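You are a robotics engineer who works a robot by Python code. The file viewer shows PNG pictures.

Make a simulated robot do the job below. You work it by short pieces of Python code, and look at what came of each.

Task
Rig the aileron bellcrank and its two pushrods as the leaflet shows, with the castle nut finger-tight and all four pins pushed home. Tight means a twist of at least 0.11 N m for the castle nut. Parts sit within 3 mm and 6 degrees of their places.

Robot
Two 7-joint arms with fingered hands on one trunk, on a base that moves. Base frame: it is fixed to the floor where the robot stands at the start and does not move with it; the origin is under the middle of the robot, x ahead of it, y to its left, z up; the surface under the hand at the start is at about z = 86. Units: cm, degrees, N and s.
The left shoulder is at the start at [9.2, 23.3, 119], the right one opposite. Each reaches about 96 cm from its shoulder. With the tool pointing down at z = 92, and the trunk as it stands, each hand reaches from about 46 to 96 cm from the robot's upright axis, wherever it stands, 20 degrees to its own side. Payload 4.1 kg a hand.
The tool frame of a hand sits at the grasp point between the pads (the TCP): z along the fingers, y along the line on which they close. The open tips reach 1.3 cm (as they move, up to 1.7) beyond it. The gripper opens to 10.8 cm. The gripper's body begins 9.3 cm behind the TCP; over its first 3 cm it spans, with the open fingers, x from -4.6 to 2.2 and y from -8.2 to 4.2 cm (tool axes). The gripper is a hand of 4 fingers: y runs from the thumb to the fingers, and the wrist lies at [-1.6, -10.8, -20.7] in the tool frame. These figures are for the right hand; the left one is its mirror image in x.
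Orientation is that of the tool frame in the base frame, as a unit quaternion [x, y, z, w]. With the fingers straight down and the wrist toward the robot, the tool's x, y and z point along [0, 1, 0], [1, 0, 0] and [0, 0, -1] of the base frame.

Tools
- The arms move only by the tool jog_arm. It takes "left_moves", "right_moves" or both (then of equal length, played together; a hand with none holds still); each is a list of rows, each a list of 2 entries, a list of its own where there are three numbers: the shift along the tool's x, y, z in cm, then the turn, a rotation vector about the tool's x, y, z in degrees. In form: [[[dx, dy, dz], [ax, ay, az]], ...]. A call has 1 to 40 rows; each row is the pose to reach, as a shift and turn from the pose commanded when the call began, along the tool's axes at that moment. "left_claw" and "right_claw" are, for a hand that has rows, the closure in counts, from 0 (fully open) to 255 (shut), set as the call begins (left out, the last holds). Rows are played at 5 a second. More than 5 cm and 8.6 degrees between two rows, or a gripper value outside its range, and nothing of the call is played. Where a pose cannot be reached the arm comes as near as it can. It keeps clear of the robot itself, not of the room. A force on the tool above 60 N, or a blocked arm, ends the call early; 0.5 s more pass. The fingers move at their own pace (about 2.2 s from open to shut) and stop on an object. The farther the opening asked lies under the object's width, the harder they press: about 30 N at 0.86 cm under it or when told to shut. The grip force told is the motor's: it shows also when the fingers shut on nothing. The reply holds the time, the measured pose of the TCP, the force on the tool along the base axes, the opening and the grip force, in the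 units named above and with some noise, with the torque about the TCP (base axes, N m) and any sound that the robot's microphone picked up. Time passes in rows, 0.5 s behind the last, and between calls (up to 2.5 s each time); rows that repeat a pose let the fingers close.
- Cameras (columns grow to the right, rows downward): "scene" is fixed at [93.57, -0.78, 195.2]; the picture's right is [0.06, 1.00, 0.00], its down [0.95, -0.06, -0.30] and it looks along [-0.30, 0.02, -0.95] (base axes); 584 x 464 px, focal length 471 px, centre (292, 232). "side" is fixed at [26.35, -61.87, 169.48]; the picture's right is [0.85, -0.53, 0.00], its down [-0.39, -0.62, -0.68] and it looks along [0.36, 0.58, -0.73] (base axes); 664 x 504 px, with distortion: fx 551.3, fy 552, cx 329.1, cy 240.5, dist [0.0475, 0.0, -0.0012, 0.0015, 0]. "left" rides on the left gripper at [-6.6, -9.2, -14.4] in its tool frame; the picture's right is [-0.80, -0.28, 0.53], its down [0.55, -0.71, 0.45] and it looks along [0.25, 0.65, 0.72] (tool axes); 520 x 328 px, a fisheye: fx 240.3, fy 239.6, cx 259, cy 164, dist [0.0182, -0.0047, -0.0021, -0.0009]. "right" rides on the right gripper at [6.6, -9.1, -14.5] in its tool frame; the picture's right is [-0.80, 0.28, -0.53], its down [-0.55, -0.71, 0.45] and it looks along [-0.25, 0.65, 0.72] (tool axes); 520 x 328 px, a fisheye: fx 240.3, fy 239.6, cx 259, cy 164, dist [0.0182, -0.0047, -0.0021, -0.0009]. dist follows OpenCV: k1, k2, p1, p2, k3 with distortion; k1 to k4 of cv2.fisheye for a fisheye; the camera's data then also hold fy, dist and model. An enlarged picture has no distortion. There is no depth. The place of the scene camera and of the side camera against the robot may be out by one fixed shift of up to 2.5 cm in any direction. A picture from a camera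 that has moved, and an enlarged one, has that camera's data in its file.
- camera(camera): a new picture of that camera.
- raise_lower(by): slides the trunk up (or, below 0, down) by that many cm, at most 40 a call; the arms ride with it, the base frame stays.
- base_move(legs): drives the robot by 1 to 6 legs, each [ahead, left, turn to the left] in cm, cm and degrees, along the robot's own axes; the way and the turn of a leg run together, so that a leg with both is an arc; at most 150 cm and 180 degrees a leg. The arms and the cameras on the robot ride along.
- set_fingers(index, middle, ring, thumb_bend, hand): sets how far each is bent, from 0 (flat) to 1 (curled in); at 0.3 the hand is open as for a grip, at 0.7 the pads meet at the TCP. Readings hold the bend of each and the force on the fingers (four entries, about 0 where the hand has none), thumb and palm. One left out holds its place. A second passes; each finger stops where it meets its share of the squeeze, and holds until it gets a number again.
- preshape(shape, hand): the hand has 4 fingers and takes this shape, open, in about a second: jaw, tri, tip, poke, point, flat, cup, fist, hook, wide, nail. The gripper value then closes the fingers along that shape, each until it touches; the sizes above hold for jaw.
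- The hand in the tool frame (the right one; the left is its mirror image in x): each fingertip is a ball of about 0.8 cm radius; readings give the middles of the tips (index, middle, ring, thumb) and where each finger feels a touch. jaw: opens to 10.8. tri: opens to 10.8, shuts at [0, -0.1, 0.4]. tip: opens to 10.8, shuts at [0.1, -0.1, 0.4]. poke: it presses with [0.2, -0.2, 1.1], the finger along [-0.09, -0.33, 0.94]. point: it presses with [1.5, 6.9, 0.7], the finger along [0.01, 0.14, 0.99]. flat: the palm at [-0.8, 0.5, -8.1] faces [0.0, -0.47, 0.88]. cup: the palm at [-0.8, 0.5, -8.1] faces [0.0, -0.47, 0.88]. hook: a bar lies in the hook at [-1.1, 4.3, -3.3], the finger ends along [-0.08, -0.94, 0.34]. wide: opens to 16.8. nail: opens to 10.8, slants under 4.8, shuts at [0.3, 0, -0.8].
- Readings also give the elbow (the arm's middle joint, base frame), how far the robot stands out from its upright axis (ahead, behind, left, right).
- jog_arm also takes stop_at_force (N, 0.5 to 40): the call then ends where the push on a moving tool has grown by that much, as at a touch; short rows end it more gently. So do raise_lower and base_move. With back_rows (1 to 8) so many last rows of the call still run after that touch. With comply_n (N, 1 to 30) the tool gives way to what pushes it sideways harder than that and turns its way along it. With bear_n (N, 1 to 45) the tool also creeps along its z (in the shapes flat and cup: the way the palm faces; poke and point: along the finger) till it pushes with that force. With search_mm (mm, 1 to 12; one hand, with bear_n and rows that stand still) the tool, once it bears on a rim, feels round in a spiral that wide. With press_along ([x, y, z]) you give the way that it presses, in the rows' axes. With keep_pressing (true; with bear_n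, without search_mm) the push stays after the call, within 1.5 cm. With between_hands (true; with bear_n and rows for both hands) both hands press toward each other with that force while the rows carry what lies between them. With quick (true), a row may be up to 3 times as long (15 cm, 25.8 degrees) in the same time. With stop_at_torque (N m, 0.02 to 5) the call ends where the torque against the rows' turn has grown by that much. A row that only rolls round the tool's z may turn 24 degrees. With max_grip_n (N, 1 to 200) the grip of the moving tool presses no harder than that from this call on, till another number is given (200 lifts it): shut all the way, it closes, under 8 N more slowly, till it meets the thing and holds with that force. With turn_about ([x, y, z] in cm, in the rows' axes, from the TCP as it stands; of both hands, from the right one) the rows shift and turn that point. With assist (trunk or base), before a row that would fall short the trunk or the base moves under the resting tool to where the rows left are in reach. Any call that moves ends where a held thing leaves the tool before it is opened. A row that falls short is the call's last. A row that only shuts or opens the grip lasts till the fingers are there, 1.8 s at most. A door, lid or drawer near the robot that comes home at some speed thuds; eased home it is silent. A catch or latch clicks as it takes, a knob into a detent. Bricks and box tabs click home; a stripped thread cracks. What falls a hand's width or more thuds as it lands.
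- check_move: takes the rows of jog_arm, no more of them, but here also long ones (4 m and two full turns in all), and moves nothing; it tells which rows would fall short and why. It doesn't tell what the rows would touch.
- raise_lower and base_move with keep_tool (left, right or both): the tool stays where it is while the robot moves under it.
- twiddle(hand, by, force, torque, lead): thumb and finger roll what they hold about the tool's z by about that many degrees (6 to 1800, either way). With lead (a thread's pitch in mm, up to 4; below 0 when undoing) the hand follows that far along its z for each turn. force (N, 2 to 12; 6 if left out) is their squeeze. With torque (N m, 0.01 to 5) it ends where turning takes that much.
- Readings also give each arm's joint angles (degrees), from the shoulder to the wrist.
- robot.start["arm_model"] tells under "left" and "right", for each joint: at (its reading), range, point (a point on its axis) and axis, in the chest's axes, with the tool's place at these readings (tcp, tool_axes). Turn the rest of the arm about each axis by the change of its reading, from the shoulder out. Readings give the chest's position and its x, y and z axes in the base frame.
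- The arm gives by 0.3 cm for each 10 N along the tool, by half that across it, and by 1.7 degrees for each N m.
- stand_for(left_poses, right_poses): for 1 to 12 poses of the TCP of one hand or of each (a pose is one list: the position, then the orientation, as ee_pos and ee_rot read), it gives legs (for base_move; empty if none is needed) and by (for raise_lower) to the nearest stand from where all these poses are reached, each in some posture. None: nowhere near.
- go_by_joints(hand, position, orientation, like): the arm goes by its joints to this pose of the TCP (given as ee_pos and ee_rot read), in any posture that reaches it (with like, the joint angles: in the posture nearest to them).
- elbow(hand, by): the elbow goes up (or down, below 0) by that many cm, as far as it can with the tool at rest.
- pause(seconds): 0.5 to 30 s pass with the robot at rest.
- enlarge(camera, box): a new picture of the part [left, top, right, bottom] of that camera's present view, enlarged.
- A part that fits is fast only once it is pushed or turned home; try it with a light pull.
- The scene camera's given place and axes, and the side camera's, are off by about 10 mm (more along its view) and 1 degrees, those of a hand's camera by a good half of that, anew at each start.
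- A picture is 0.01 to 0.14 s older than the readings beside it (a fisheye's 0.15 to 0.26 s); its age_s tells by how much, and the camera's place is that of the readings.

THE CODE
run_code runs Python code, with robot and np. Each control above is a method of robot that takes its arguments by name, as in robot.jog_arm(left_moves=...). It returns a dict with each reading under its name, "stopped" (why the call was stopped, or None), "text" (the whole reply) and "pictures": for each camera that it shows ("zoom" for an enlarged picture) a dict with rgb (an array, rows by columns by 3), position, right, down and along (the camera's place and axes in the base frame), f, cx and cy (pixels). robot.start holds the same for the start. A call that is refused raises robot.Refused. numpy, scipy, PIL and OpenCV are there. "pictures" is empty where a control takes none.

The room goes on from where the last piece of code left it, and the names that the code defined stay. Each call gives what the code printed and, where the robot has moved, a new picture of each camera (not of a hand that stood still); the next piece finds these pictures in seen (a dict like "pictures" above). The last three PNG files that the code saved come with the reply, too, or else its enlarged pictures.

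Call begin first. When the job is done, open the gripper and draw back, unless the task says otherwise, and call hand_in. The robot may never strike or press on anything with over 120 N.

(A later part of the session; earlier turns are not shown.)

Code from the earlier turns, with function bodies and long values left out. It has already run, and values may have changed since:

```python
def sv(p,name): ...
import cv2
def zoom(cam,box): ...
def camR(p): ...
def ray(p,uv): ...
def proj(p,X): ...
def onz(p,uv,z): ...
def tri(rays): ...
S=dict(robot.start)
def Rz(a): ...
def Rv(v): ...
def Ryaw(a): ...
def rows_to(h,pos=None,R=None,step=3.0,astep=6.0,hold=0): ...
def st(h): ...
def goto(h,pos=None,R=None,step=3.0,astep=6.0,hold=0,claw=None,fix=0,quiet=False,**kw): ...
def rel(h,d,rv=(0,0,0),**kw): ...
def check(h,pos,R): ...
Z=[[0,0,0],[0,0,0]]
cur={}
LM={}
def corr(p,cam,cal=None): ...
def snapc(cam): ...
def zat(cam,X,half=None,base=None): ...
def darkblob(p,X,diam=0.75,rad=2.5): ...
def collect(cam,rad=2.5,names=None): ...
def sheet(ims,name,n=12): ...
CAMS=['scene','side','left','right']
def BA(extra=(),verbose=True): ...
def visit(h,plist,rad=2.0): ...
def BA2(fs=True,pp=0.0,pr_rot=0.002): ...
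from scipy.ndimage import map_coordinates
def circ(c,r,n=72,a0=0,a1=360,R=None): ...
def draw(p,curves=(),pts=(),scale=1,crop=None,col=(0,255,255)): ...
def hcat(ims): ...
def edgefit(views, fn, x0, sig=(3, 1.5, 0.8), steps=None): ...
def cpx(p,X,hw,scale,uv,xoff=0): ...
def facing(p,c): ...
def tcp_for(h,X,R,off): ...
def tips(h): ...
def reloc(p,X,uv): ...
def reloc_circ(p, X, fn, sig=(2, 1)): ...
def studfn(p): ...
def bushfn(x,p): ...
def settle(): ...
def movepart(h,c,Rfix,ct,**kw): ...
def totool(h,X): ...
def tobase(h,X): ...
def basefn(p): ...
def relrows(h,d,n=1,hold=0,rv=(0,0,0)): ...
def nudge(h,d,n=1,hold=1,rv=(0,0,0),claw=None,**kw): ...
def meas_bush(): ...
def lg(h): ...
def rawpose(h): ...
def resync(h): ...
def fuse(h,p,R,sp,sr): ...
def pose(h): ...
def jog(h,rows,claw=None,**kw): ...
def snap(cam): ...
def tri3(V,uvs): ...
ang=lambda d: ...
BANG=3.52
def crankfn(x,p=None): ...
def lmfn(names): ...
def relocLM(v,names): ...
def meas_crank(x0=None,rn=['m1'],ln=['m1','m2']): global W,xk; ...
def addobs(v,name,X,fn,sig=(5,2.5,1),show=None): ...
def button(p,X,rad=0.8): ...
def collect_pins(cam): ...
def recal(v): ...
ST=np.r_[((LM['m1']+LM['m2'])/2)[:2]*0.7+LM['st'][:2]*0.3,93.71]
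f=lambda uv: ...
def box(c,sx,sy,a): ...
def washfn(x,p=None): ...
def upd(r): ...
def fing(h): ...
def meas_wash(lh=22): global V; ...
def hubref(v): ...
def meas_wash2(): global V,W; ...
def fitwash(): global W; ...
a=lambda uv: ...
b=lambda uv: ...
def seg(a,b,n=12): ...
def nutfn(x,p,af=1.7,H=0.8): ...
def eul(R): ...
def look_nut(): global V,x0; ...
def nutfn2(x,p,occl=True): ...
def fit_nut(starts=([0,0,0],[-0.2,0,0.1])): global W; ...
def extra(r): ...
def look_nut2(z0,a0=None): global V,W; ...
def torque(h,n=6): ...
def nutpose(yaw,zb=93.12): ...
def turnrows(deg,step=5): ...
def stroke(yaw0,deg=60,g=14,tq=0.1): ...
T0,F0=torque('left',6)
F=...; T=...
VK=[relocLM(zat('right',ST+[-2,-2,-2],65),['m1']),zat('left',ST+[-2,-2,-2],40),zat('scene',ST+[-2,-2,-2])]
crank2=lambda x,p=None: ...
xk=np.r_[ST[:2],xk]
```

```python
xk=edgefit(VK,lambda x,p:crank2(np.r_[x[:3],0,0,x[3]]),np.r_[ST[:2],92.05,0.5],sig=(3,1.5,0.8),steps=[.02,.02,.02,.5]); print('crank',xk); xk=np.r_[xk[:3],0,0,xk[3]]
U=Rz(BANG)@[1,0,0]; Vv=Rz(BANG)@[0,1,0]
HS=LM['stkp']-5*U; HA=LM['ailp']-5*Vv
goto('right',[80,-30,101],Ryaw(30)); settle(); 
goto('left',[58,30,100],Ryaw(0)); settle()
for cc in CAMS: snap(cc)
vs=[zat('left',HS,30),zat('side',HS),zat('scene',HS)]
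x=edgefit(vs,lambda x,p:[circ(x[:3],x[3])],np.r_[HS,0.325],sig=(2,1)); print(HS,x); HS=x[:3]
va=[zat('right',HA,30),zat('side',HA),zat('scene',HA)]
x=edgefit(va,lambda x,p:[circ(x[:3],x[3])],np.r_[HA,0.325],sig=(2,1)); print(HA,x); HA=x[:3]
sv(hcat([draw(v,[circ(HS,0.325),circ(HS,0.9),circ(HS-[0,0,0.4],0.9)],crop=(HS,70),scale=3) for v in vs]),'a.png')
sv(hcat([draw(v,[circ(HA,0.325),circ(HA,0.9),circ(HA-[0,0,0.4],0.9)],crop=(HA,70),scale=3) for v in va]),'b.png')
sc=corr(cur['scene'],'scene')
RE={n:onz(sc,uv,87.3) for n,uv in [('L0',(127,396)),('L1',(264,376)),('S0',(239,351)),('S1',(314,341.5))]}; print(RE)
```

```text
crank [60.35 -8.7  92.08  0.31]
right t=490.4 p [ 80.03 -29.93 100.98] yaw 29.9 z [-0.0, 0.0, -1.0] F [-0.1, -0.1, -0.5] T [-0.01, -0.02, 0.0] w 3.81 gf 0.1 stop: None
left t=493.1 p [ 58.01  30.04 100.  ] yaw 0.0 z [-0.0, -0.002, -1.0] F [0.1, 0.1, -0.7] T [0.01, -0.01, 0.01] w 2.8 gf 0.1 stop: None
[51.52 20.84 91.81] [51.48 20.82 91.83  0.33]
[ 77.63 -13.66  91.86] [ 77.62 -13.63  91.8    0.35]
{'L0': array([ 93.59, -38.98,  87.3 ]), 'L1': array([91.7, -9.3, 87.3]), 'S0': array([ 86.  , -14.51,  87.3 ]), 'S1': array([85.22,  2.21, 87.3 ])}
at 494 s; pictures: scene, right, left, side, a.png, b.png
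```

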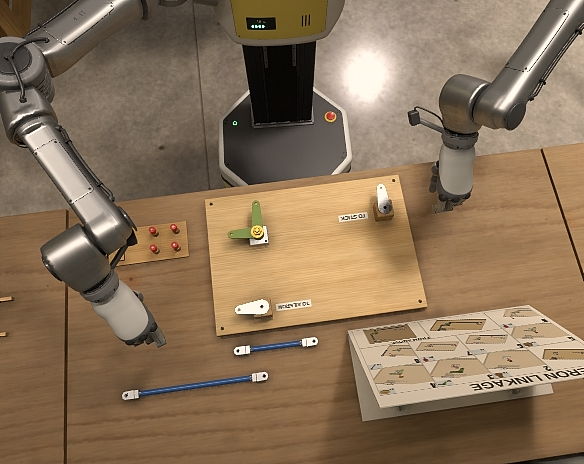

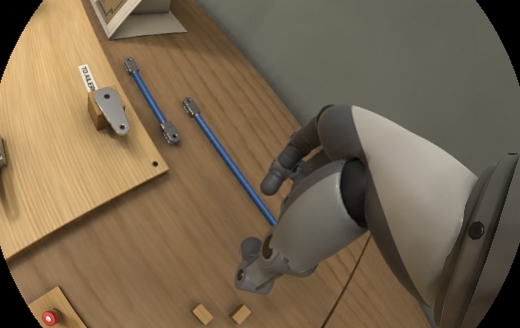

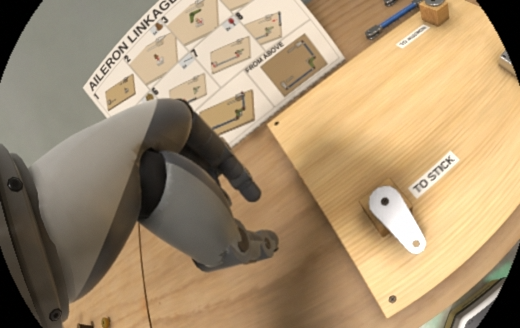

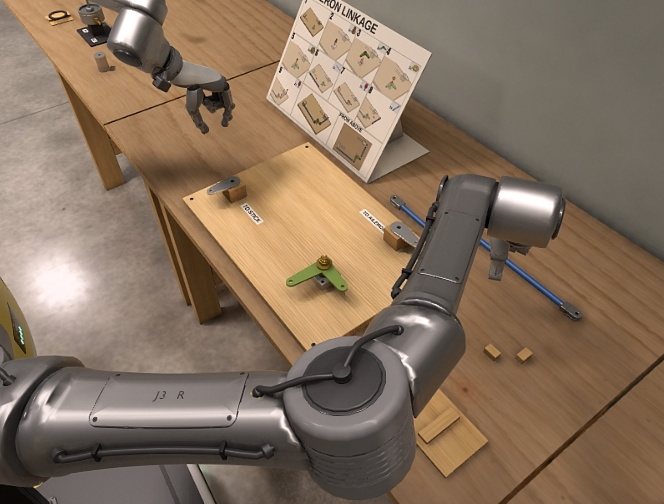

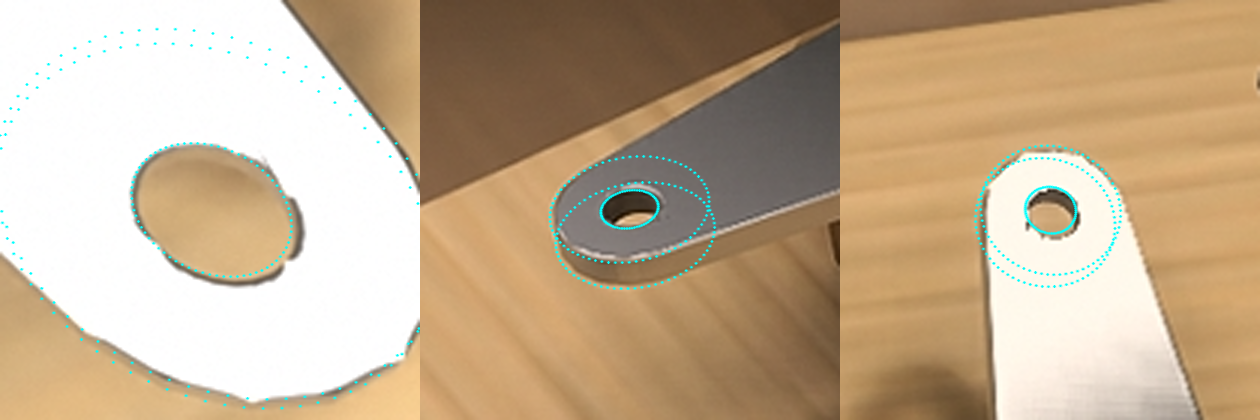

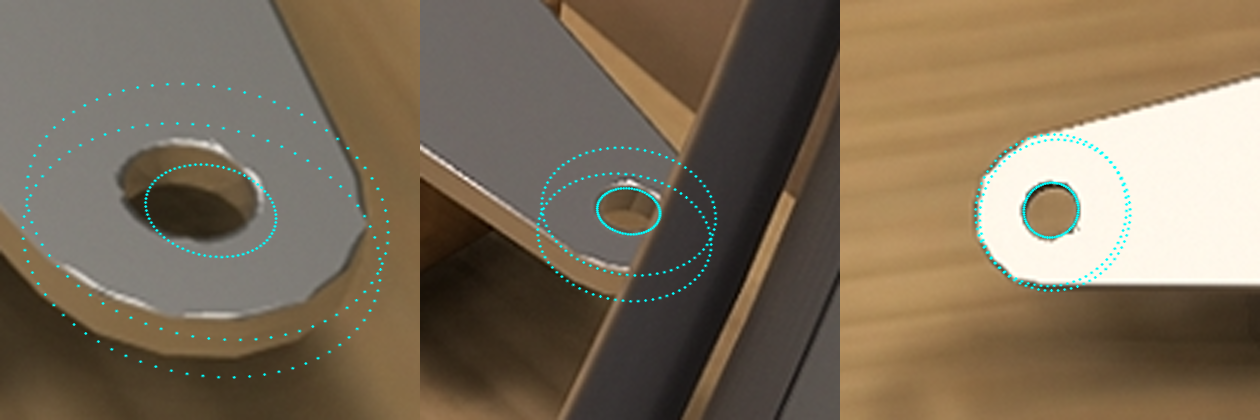

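```python
HS=np.array([51.5,20.82,91.84]); HA=np.array([77.62,-13.65,91.84])
v1=[zat('right',RE['L1']+[0,-1,0],18),zat('scene',RE['L1'])]
v2=[zat('side',RE['L0']),zat('scene',RE['L0'])]
v3=[zat('right',RE['S0']+[0,1,0],18),zat('scene',RE['S0'])]
sv(hcat([draw(v1[0],crop=(RE['L1']+[0,-1,0],260)),draw(v1[1],crop=(RE['L1']+[0,-1,0],87),scale=3)]),'a.png')
sv(hcat([draw(v,crop=(RE['L0']+[0,1,0],87),scale=3) for v in v2]),'b.png')
sv(hcat([draw(v3[0],crop=(RE['S0']+[0,1,0],260)),draw(v3[1],crop=(RE['S0']+[0,1,0],87),scale=3)]),'c.png')
```

```text
at 494 s; pictures: a.png, b.png, c.png
```

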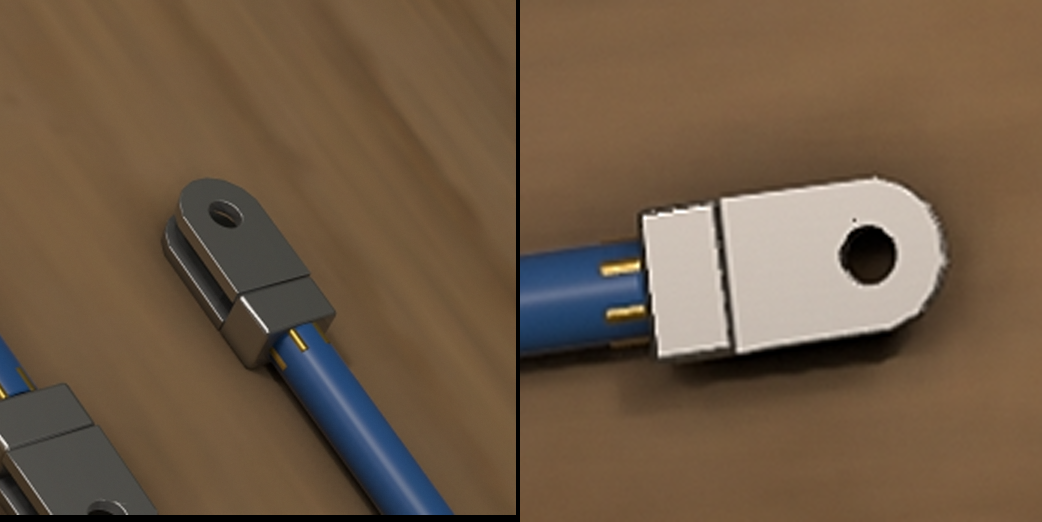

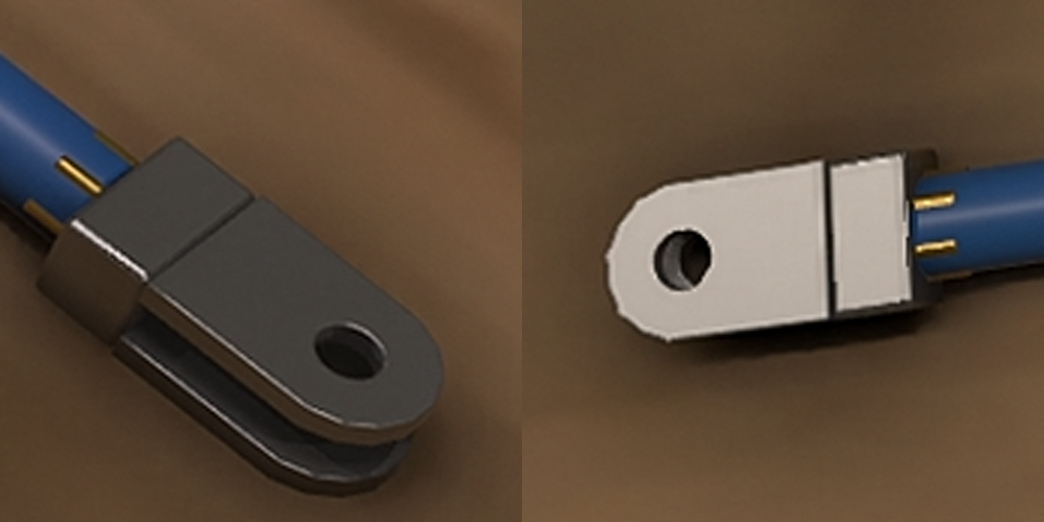

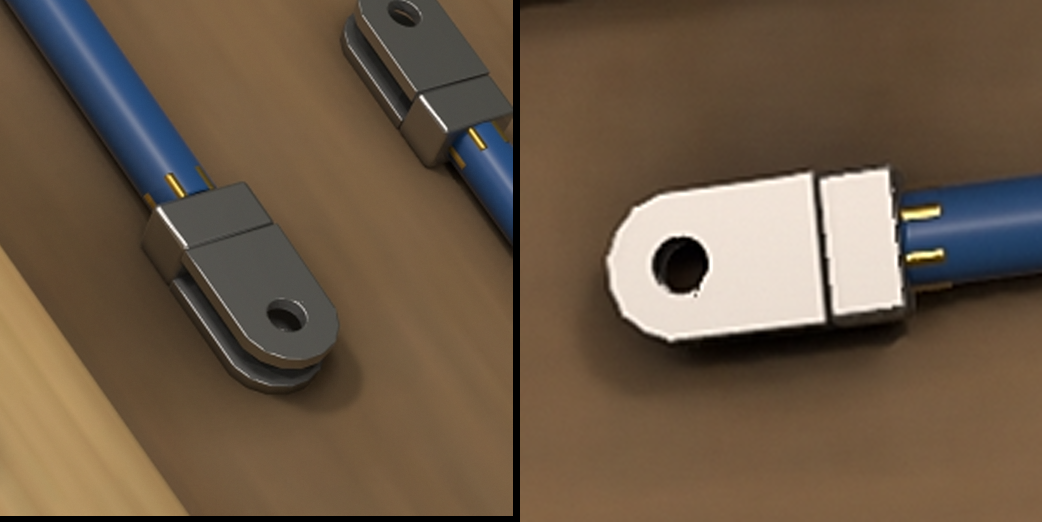

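```python
def forkcurves(c,Rf,p,levels=(),block=True):
    # c: hole centre on the top face; Rf[:,0] points from the hole outward (away from the rod)
    c=np.array(c,float); ex,ey,ez=Rf.T; L=lambda a,b,z=0:c+ex*a+ey*b+ez*z
    out=[circ(c,0.33,32,R=Rf),circ(c,0.9,24,-85,85,R=Rf),seg(L(0,0.9),L(-2.6,0.9)),seg(L(0,-0.9),L(-2.6,-0.9)),seg(L(-1.7,-0.9),L(-1.7,0.9),8)]
    d=Rf.T@(p['position']-c); sgn=1 if d[1]>0 else -1; f=np.degrees(np.arctan2(d[1],d[0]))
    for z in levels:
        out.append(seg(L(0,0.9*sgn,-z),L(-1.7,0.9*sgn,-z),10))
        a0,a1=max(-88,f-65),min(88,f+65)
        if a1-a0>15: out.append(circ(c-ez*z,0.9,10,a0,a1,R=Rf))
    return out
RP={}
for n,vs,a0,uvs in [('L0',v2,-86.4,[(350,352),(683-522,260)]),('L1',v1,93.6,None),('S0',v3,-87.3,None)]:
    x=edgefit(vs,lambda x,p:forkcurves(x[:3],Rz(x[3]),p),np.r_[RE[n][:2],87.35,a0],sig=(4,2,1),steps=[.02,.02,.02,.5]); print(n,x); RP[n]=x
    v=vs[0]
    # edge strength profile down the visible side
    g=cv2.GaussianBlur(v['rgb'].astype(np.float32).mean(2),(0,0),0.6); zz=np.arange(-0.1,1.7,0.02); prof=[]
    for z in zz:
        cs=forkcurves(x[:3],Rz(x[3]),v,[z])[5]; uv=proj(v,cs)-0.5; prof.append(map_coordinates(g,[uv[:,1],uv[:,0]],order=1).mean())
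    print(' '.join('%.2f:%d'%(z,q) for z,q in zip(zz[::2],prof[::2])))
ims=[]
for n,vs in [('L0',v2),('L1',v1),('S0',v3)]:
    x=RP[n]; v=vs[0]; hw=int(2.4*v['f']/((x[:3]-v['position'])@v['along']))
    ims.append(cv2.resize(draw(v,forkcurves(x[:3],Rz(x[3]),v,[0.35,1.05,1.4]),crop=(x[:3]-Rz(x[3])[:,0]*0.8,hw),scale=3),(520,520)))
sv(hcat(ims),'a.png')
```

```text
L0 [ 93.49 -39.2   87.23 -86.69]
-0.10:67 -0.06:91 -0.02:86 0.02:52 0.06:41 0.10:42 0.14:42 0.18:43 0.22:43 0.26:36 0.30:23 0.34:18 0.38:20 0.42:22 0.46:22 0.50:22 0.54:23 0.58:25 0.62:28 0.66:32 0.70:36 0.74:39 0.78:43 0.82:65 0.86:87 0.90:61 0.94:31 0.98:26 1.02:26 1.06:25 1.10:23 1.14:26 1.18:37 1.22:46 1.26:48 1.30:47 1.34:48 1.38:49 1.42:50 1.46:51 1.50:51 1.54:52 1.58:53 1.62:54 1.66:54
L1 [91.7  -9.26 87.14 94.27]
-0.10:83 -0.06:112 -0.02:99 0.02:65 0.06:57 0.10:58 0.14:58 0.18:59 0.22:57 0.26:45 0.30:28 0.34:24 0.38:26 0.42:27 0.46:28 0.50:30 0.54:35 0.58:41 0.62:46 0.66:51 0.70:57 0.74:61 0.78:67 0.82:95 0.86:109 0.90:78 0.94:48 0.98:43 1.02:42 1.06:39 1.10:36 1.14:40 1.18:51 1.22:60 1.26:62 1.30:63 1.34:64 1.38:65 1.42:66 1.46:68 1.50:69 1.54:71 1.58:72 1.62:73 1.66:74
S0 [ 85.95 -14.75  87.26 -86.17]
-0.10:81 -0.06:79 -0.02:91 0.02:131 0.06:130 0.10:77 0.14:52 0.18:52 0.22:53 0.26:53 0.30:54 0.34:48 0.38:33 0.42:23 0.46:26 0.50:31 0.54:34 0.58:36 0.62:38 0.66:44 0.70:53 0.74:61 0.78:69 0.82:75 0.86:82 0.90:112 0.94:143 0.98:108 1.02:56 1.06:41 1.10:40 1.14:37 1.18:34 1.22:32 1.26:38 1.30:48 1.34:51 1.38:52 1.42:53 1.46:54 1.50:54 1.54:55 1.58:56 1.62:57 1.66:57
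at 494 s; pictures: a.png
```

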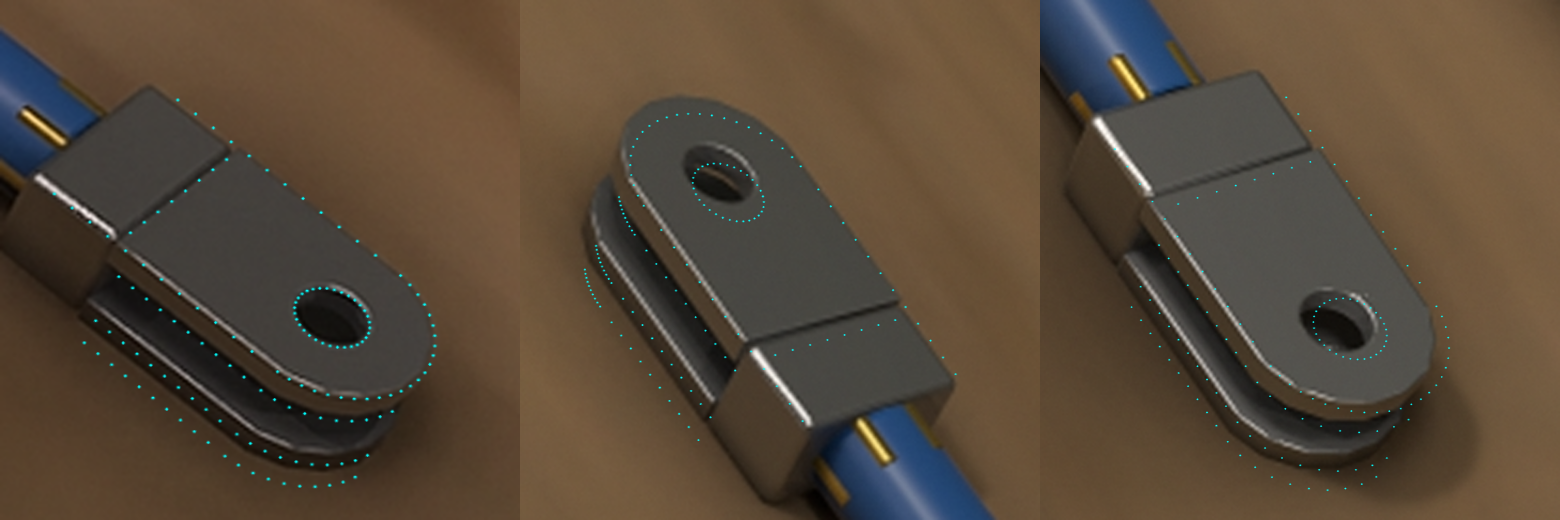

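```python
sc1=v1[1]; sc0=v2[1]
xs=[]
for v,n,a0 in [(sc0,'L0',-86.5),(sc1,'L1',93.5)]:
    x=edgefit([v],lambda x,p:forkcurves(np.r_[x[:2],87.22],Rz(x[2]),p),np.r_[RP[n][:2],a0],sig=(2,1),steps=[.02,.02,.5]); xs.append(x)
print(xs,np.linalg.norm(xs[1][:2]-xs[0][:2]),ang(xs[1]-xs[0]))
RC=np.r_[(xs[0][:2]+xs[1][:2])/2,86.62]; ryaw=ang(xs[1]-xs[0])-90
Rg=Ryaw(ryaw)@Rv([-3,0,0]); print(Rg@[0,-1,0])
G=tcp_for('right',RC+[0,0,0.22],Rg,[0,-0.05,0.36]); print(G)
print(check('right',G,Rg)); print(check('right',[50,5.8,92.2],Rg))
```

```text
[array([ 93.49, -39.21, -87.42]), array([91.7 , -9.26, 94.36])] 30.00068892993283 93.42353231689637
[-1.   -0.06 -0.05]
[ 92.63 -24.23  87.2 ]
every row is in reach
right fingertips at the last pose, as now bent (base frame): [[95.2, -24.2, 88.2], [92.1, -25.3, 92.4], [91.7, -27.2, 93.3], [89.8, -24.7, 88.0]]
every row is in reach
right fingertips at the last pose, as now bent (base frame): [[52.5, 5.8, 93.2], [49.4, 4.6, 97.3], [49.0, 2.8, 98.2], [47.2, 5.3, 92.9]]
at 494 s; pictures: scene, side
```

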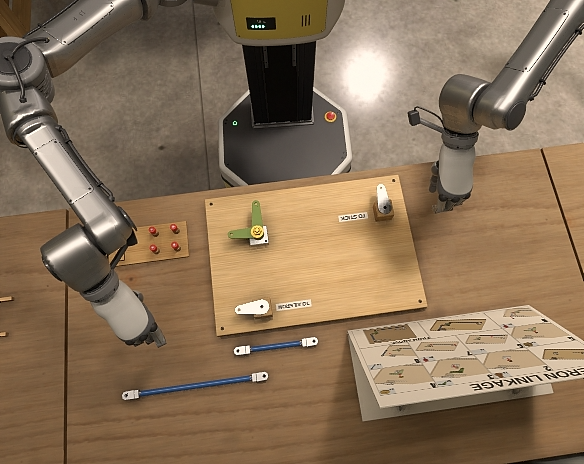

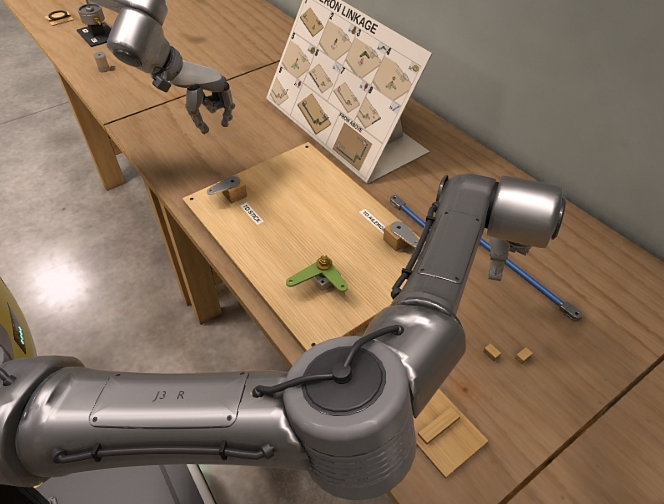

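```python
upd(robot.preshape(shape='tri',hand='right'))
goto('right',G+[0,0,6],Rg,claw=190,hold=2); snap('right'); goto('right',G+[0,0,1.5],Rg,step=1.5,hold=1); settle(); snap('right'); print(S['right_joint angles'])
goto('right',G+[0,0,0.5],Rg,step=0.5,hold=1); 
nudge('right',[0,0,-0.8],n=8,stop_at_force=2.5); fing('right'); snap('right'); print(tips('right')[[0,1,3]])
V=[zat('right',RC,55),zat('side',RC)]
ax=Rz(ryaw)@[0,1,0]; ex=Rz(ryaw)@[1,0,0]
sv(hcat([draw(v,[seg(RC-ax*4+[0,0,0.6],RC+ax*4+[0,0,0.6],30),seg(RC-ax*4-ex*0.6,RC+ax*4-ex*0.6,30),seg(RC-ax*4+ex*0.6,RC+ax*4+ex*0.6,30)],tips('right')[[0,1,3]]) for v in V]),'a.png')
```

```text
right t=497.4 p [ 92.68 -24.33  93.19] yaw 3.3 z [0.052, 0.003, -0.999] F [0.3, -0.2, 0.3] T [0.02, 0.03, 0.0] w 2.85 gf 0.1 stop: None
right t=498.5 p [ 92.66 -24.28  88.78] yaw 3.4 z [0.052, 0.003, -0.999] F [-0.1, -0.1, 0.4] T [0.0, 0.01, 0.0] w 2.85 gf 0.0 stop: None
[83.2, 32.3, -91.5, 41.3, 83.4, -39.0, 31.8]
right t=499.9 p [ 92.63 -24.25  87.69] yaw 3.4 z [0.052, 0.003, -0.999] F [-0.6, -0.4, -0.9] T [0.01, 0.03, 0.03] w 2.85 gf 0.0 stop: None
right t=501.7 p [ 92.67 -24.33  87.24] yaw 3.5 z [0.051, 0.004, -0.999] F [0.7, -0.2, 0.8] T [0.05, 0.01, 0.01] w 2.88 gf 0.0 stop: stopped in row 7 (right hand): the force on the tool changed by as much as was asked; the commanded pose now lies on the row's line, as far along as the tool got
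tri w 2.88 bend [0.6, 0.6, 0.95, 0.59] tips [[0.93, 2.07, 0.33], [-0.97, 2.14, 0.41], [-0.02, -2.21, 0.37]] ff [0.0, 0.0, 0.1, 0.0, 0.9, 0.0] touch [None, None, None, [0.33, -2.5, 1.33]] mean None
[[ 94.66 -23.2   87.15]
 [ 94.85 -25.09  87.07]
 [ 90.45 -24.4   86.89]]
at 502 s; pictures: scene, right, side, a.png
```

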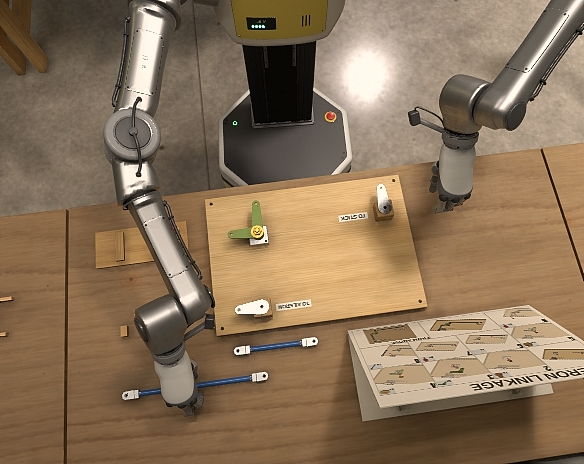

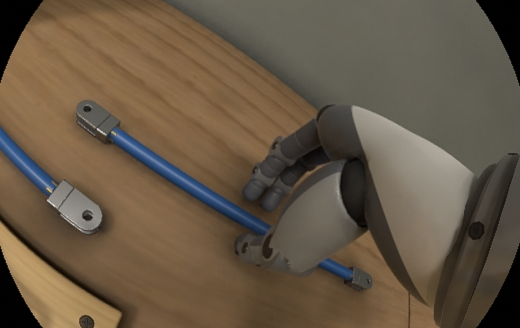

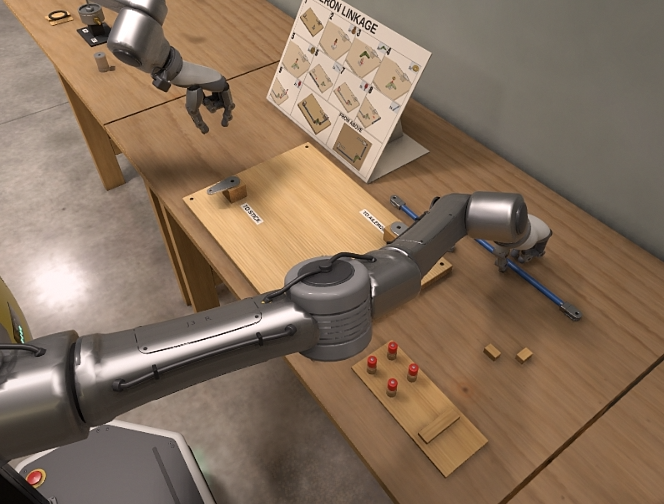

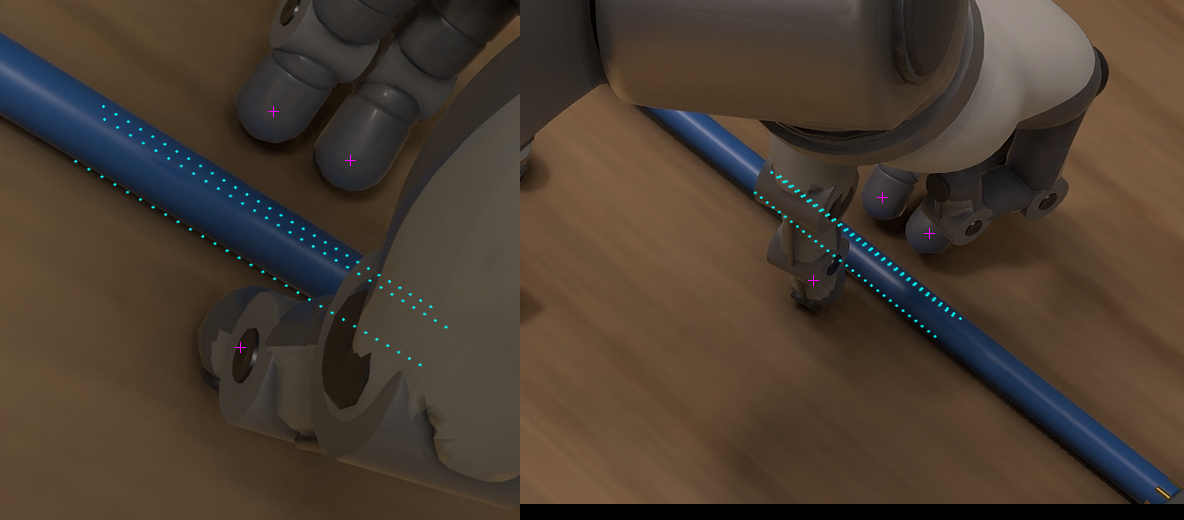

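```python
Rg=Ryaw(ryaw)@Rv([-0.5,0,0]); p,R=pose('right')
goto('right',[RC[0]+0.04,RC[1],p[2]+0.1],Rg,hold=1)
nudge('right',[0,0,-0.5],n=6,stop_at_force=2.5); fing('right')
jog('right',[Z]*7,255,max_grip_n=8,bear_n=1.5); st('right'); fing('right'); snap('right')
rod_t=totool('right',RC); print(rod_t)
nudge('right',[0,0,0.8],n=4,hold=5); fing('right')
upd(robot.pause(seconds=3)); fing('right'); snap('right')
c=tobase('right',rod_t); V=[zat('right',c,55),zat('side',c)]
sv(hcat([draw(v,[seg(c-ax*4+[0,0,0.6],c+ax*4+[0,0,0.6],30),seg(c-ax*4-ex*0.6,c+ax*4-ex*0.6,30)],tips('right')[[0,1,3]]) for v in V]),'a.png')
```

```text
right t=502.7 p [ 92.69 -24.25  87.43] yaw 3.5 z [0.009, 0.0, -1.0] F [-0.3, -0.4, -1.0] T [-0.01, -0.02, 0.01] w 2.86 gf 0.1 stop: None
right t=504.2 p [ 92.88 -24.16  87.23] yaw 3.6 z [0.01, 0.002, -1.0] F [-0.6, 0.7, 0.2] T [0.03, -0.02, 0.0] w 2.63 gf 5.4 stop: stopped in row 5 (right hand): the force on the tool changed by as much as was asked; the commanded pose now lies on the row's line, as far along as the tool got
tri w 2.63 bend [0.63, 0.63, 0.97, 0.61] tips [[0.89, 1.82, 0.46], [-0.84, 1.87, 0.27], [-0.01, -1.64, 0.12]] ff [0.6, 0.0, 0.1, 0.0, 0.0, 0.0] touch [[1.05, 1.82, 1.17], None, None, None] mean None
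right t=506.7 p [ 92.63 -24.23  87.32] yaw 3.6 z [0.008, 0.0, -1.0] F [-0.5, 0.5, 0.5] T [0.04, 0.01, 0.02] w 0.5 gf 7.9 stop: None
tri w 0.5 bend [0.69, 0.69, 1.0, 0.67] tips [[0.95, 0.85, 0.44], [-1.0, 0.93, 0.4], [0.01, -1.3, 0.31]] ff [3.2, 3.6, 0.0, 0.0, 7.3, 0.0] touch [[0.84, 0.42, 0.57], [-1.0, 0.33, 0.61], None, [-0.03, -0.7, 0.55]] mean [-0.64, -0.09, 1.67]
[-0.06 -0.13  0.66]
right t=508.4 p [ 92.75 -24.23  88.17] yaw 3.6 z [0.01, 0.002, -1.0] F [-0.7, -0.6, 1.5] T [0.01, 0.01, 0.03] w 0.0 gf 4.4 stop: stopped in row 7 (right hand): the held thing left the tool; the commanded pose is now the measured one
tri w 0.0 bend [0.7, 0.7, 0.95, 0.7] tips [[0.96, 0.54, 0.46], [-0.91, 0.55, 0.55], [0.07, -0.78, 0.34]] ff [0.0, 1.0, 0.0, 0.0, 1.5, 0.0] touch [None, [-0.54, 0.35, 1.29], None, [0.2, -0.46, 0.87]] mean [-0.32, 0.41, -0.32]
tri w 0.0 bend [0.71, 0.71, 0.99, 0.71] tips [[0.85, 0.48, 0.35], [-1.03, 0.35, 0.25], [0.13, -0.57, 0.22]] ff [0.0, 1.5, 0.1, 0.0, 0.0, 0.0] touch [None, [-0.59, -0.07, 0.73], None, None] mean [0.65, -0.08, 1.4]
at 511 s; pictures: scene, right, side, a.png
```

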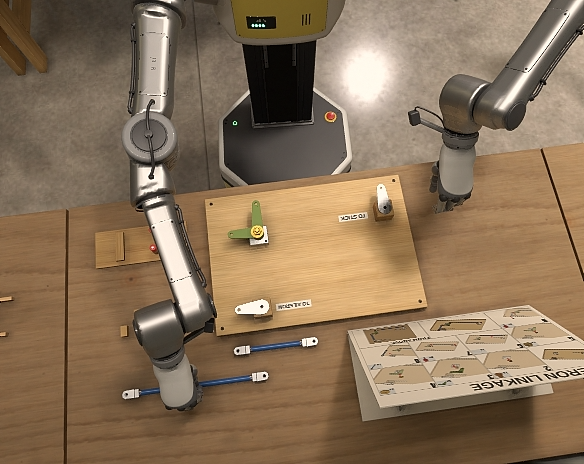

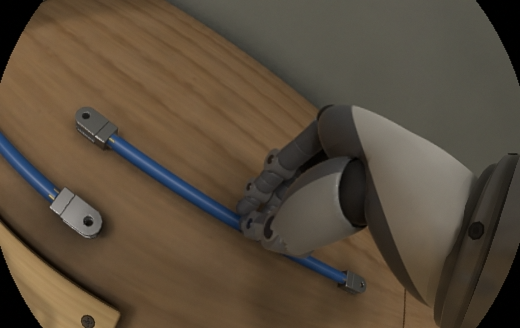

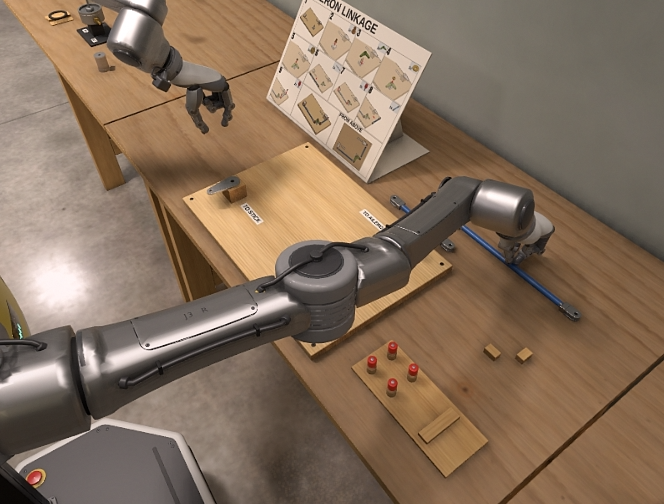

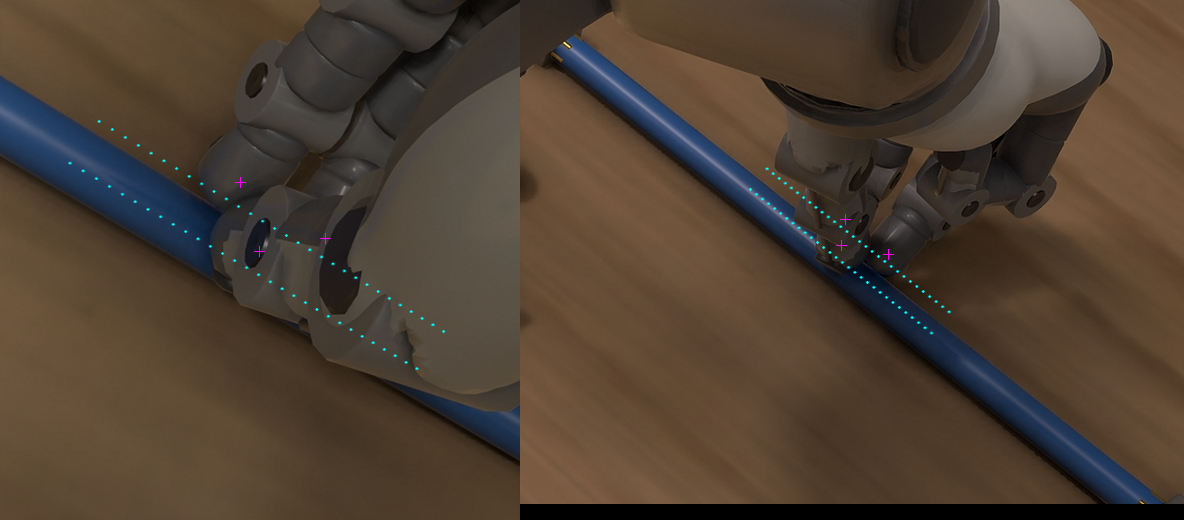

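```python
nudge('right',[0,0,0.6],n=2); jog('right',[Z]*3,190); nudge('right',[0,0,4],n=3)
upd(robot.preshape(shape='nail',hand='right')); jog('right',[Z]*4,200); fing('right')
def rod_on_table(e0,e1):
    snap('scene'); xs=[]; ims=[]
    a=ang(np.array(e1)-np.array(e0))
    for e,a0 in [(e0,a+180),(e1,a)]:
        v=zat('scene',np.r_[e[:2],87.22])
        x=edgefit([v],lambda x,p:forkcurves(np.r_[x[:2],87.22],Rz(x[2]),p),np.r_[e[:2],a0],sig=(4,2,1),steps=[.02,.02,.5]); xs.append(x[:2])
        ims.append(draw(v,forkcurves(np.r_[x[:2],87.22],Rz(x[2]),v),crop=(np.r_[x[:2],87.22],80),scale=3))
    sv(hcat(ims),'rod.png'); print(xs,np.linalg.norm(xs[1]-xs[0]),ang(xs[1]-xs[0])); return xs
xs=rod_on_table(xs[0][:2],xs[1][:2])
RC=np.r_[(xs[0]+xs[1])/2,86.62]; ryaw=ang(xs[1]-xs[0])-90
```

```text
right t=512.6 p [ 92.76 -24.25  88.65] yaw 3.5 z [0.009, 0.001, -1.0] F [-0.4, -0.2, 0.5] T [-0.03, 0.02, -0.01] w 0.0 gf 7.4 stop: None
right t=515.7 p [ 92.72 -24.25  92.66] yaw 3.5 z [0.009, 0.002, -1.0] F [-0.4, -0.6, -0.3] T [-0.03, 0.02, 0.01] w 2.72 gf 0.1 stop: None
nail w 2.4 bend [0.7, 0.93, 0.95, 0.3] tips [[0.19, 2.02, -0.61], [-1.05, -0.42, -5.1], [0.06, -1.99, -0.93]] ff [0.1, 0.0, 0.1, 0.1, 0.0, 0.1] touch None mean [0.04, 0.06, 0.18]
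[array([ 93.31, -39.17]), array([91.66, -9.21])] 30.00156779522685 93.15439859457905
at 519 s; pictures: scene, right, side, rod.png
```

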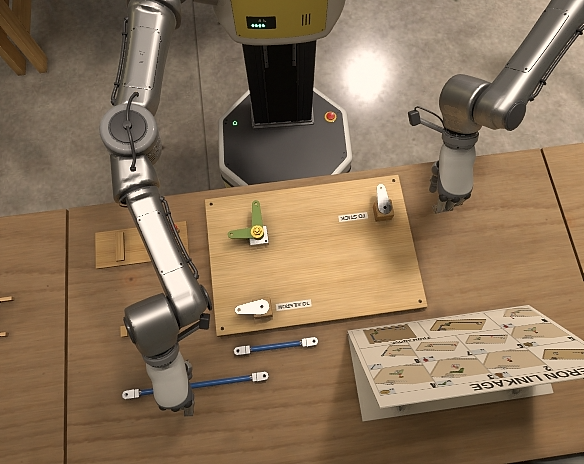

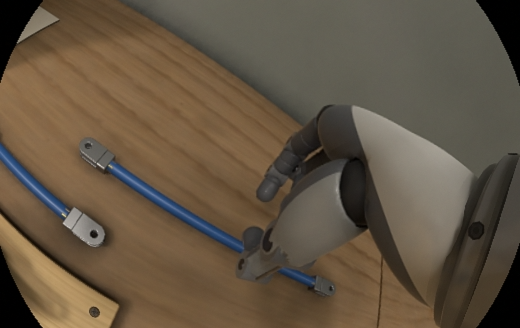

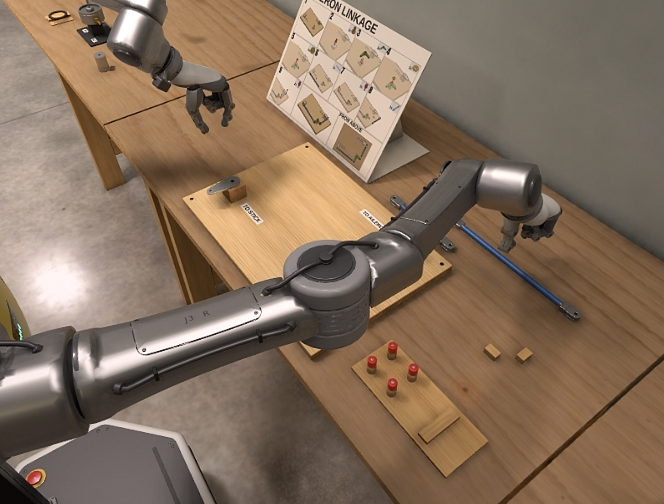

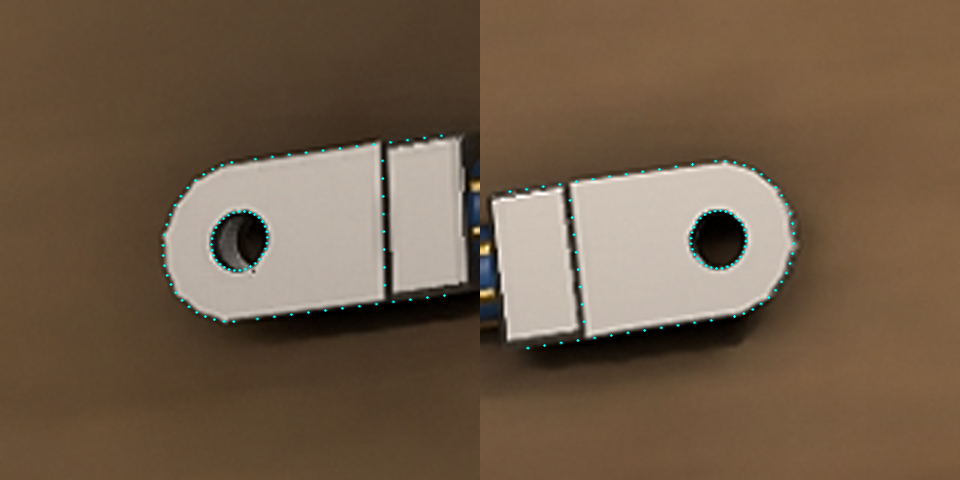

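```python
Rg=Ryaw(ryaw)@Rv([-2.5,0,0]); G=tcp_for('right',[RC[0],RC[1],86.0+0.55],Rg,[0.15,0,0.0])
goto('right',G+[0,0,2],Rg,hold=1); snap('right'); goto('right',G,Rg,step=0.6,hold=1,stop_at_force=4); snap('right'); goto('right',G,Rg,hold=1)
jog('right',[Z]*10,bear_n=3); st('right'); fing('right')
jog('right',[Z]*8,255,bear_n=3,max_grip_n=5); st('right'); fing('right'); snap('right')
rod_t=totool('right',RC); print(rod_t)
nudge('right',[0,0,1.2],n=2,hold=4); fing('right')
upd(robot.pause(seconds=3)); fing('right'); snap('right')
c=tobase('right',rod_t); V=[zat('right',c,55),zat('side',c)]
sv(hcat([draw(v,[seg(c-ax*4+[0,0,0.6],c+ax*4+[0,0,0.6],30),seg(c-ax*4-ex*0.6,c+ax*4-ex*0.6,30)],tips('right')[[0,3]]) for v in V]),'a.png')
```

```text
right t=521.0 p [ 92.46 -24.29  88.52] yaw 3.1 z [0.042, 0.002, -0.999] F [0.2, 0.2, -0.2] T [-0.01, 0.0, 0.02] w 2.4 gf 0.1 stop: None
right t=522.4 p [ 92.53 -24.34  86.57] yaw 3.2 z [0.044, 0.002, -0.999] F [-0.7, 0.4, 0.5] T [0.0, -0.04, 0.02] w 2.4 gf 0.1 stop: None
right t=523.0 p [ 92.52 -24.34  86.56] yaw 3.2 z [0.044, 0.002, -0.999] F [-0.5, 0.3, -0.1] T [0.02, -0.02, -0.03] w 2.4 gf 0.0 stop: None
right t=525.1 p [ 92.54 -24.5   86.18] yaw 3.1 z [0.045, 0.007, -0.999] F [0.3, 0.9, 3.8] T [0.03, 0.05, 0.0] w 2.27 gf 0.0 stop: None
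nail w 2.27 bend [0.7, 0.93, 0.95, 0.29] tips [[0.19, 2.02, -0.61], [-1.05, -0.42, -5.1], [0.06, -1.99, -0.93]] ff [0.2, 0.0, 0.0, 0.0, 3.4, 0.0] touch [None, None, None, [0.51, -1.59, 0.05]] mean [-0.07, 0.23, 1.58]
right t=527.0 p [ 92.39 -24.5   85.99] yaw 3.1 z [0.045, 0.007, -0.999] F [0.3, -0.8, 3.0] T [-0.01, 0.01, 0.0] w 0.76 gf 5.1 stop: None
nail w 0.76 bend [0.73, 0.99, 1.0, 0.29] tips [[0.31, 1.08, -0.84], [-0.93, -0.47, -6.04], [0.24, -1.19, -0.9]] ff [4.7, 0.2, 0.1, 0.0, 6.8, 0.1] touch [[0.37, 0.56, -0.62], None, None, [0.3, -0.59, -0.57]] mean [0.55, -0.35, 2.8]
[ 0.21  0.01 -0.58]
right t=528.5 p [ 92.5  -24.38  87.18] yaw 3.1 z [0.047, 0.007, -0.999] F [-1.1, 0.5, -0.5] T [0.0, 0.0, 0.02] w 0.65 gf 5.2 stop: None
nail w 0.65 bend [0.73, 0.99, 1.0, 0.29] tips [[0.31, 1.08, -0.84], [-0.89, -0.29, -6.15], [0.17, -1.26, -0.82]] ff [3.9, 0.0, 0.0, 0.1, 3.9, 0.1] touch [[0.31, 0.51, -0.7], None, None, [0.18, -0.47, -0.63]] mean [-0.01, -0.24, -1.15]
nail w 0.02 bend [0.74, 1.0, 1.0, 0.3] tips [[0.31, 0.6, -0.83], [-0.9, -0.27, -6.23], [0.29, -0.64, -0.93]] ff [0.0, 0.0, 0.0, 0.0, 0.0, 0.0] touch None mean [0.73, -0.08, 1.72]
at 532 s; pictures: scene, right, side, a.png
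```

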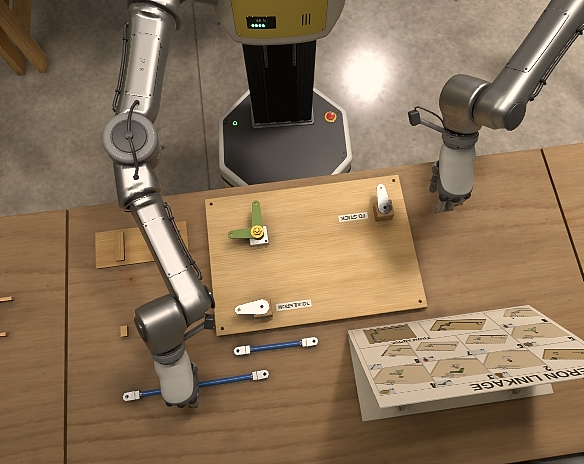

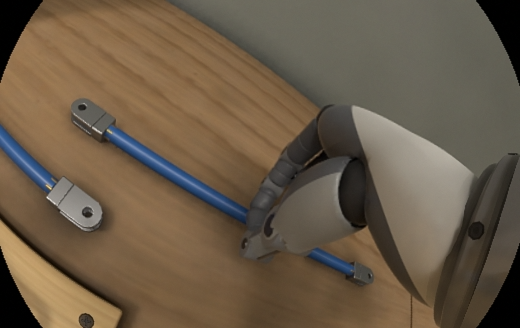

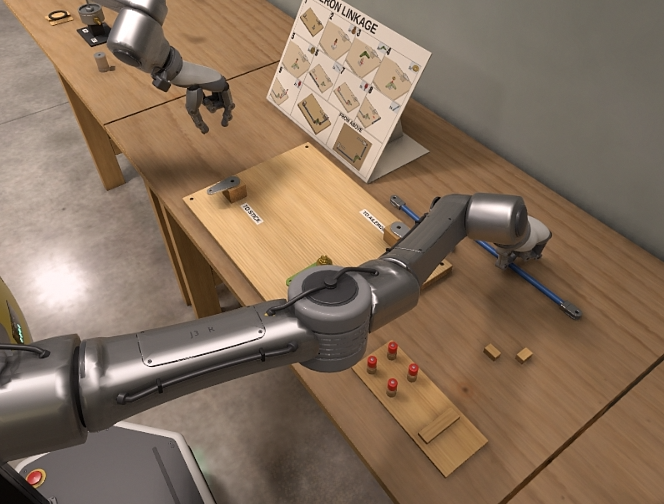

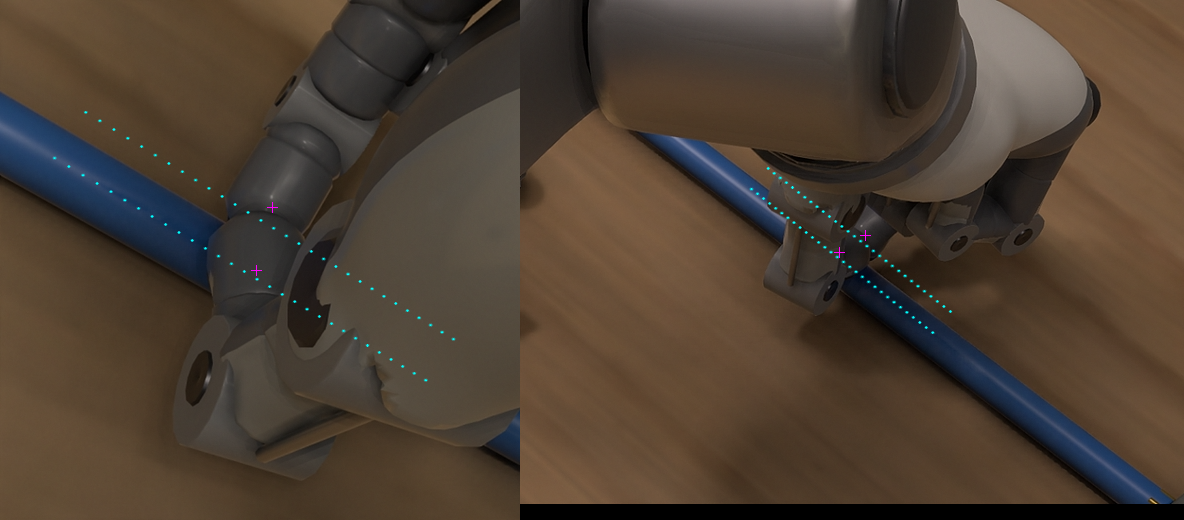

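```python
nudge('right',[0,0,0.6],n=2); jog('right',[Z]*3,180); nudge('right',[0,0,6],n=3); settle()
xs=rod_on_table([93.6,-38.9],[91.3,-9.0])
snap('side'); snap('right')
BK=np.array([78,-38.2,87.4]); VB=[zat('side',BK),zat('scene',BK)]
sv(hcat([draw(v,crop=(BK,130),scale=2) for v in VB]),'a.png')
```

```text
right t=532.5 p [ 92.45 -24.4   87.38] yaw 3.0 z [0.045, 0.007, -0.999] F [-0.2, -0.6, 0.1] T [0.01, -0.01, 0.04] w 0.02 gf 5.2 stop: stopped in row 3 (right hand): the held thing left the tool; the commanded pose is now the measured one
right t=535.1 p [ 92.46 -24.41  93.49] yaw 3.0 z [0.045, 0.007, -0.999] F [0.0, -0.2, 0.1] T [-0.01, 0.0, -0.01] w 3.28 gf 0.1 stop: None
[array([ 93.71, -39.02]), array([91.29, -9.12])] 29.999571019437923 94.63389925583559
at 536 s; pictures: scene, right, side, rod.png, a.png
```

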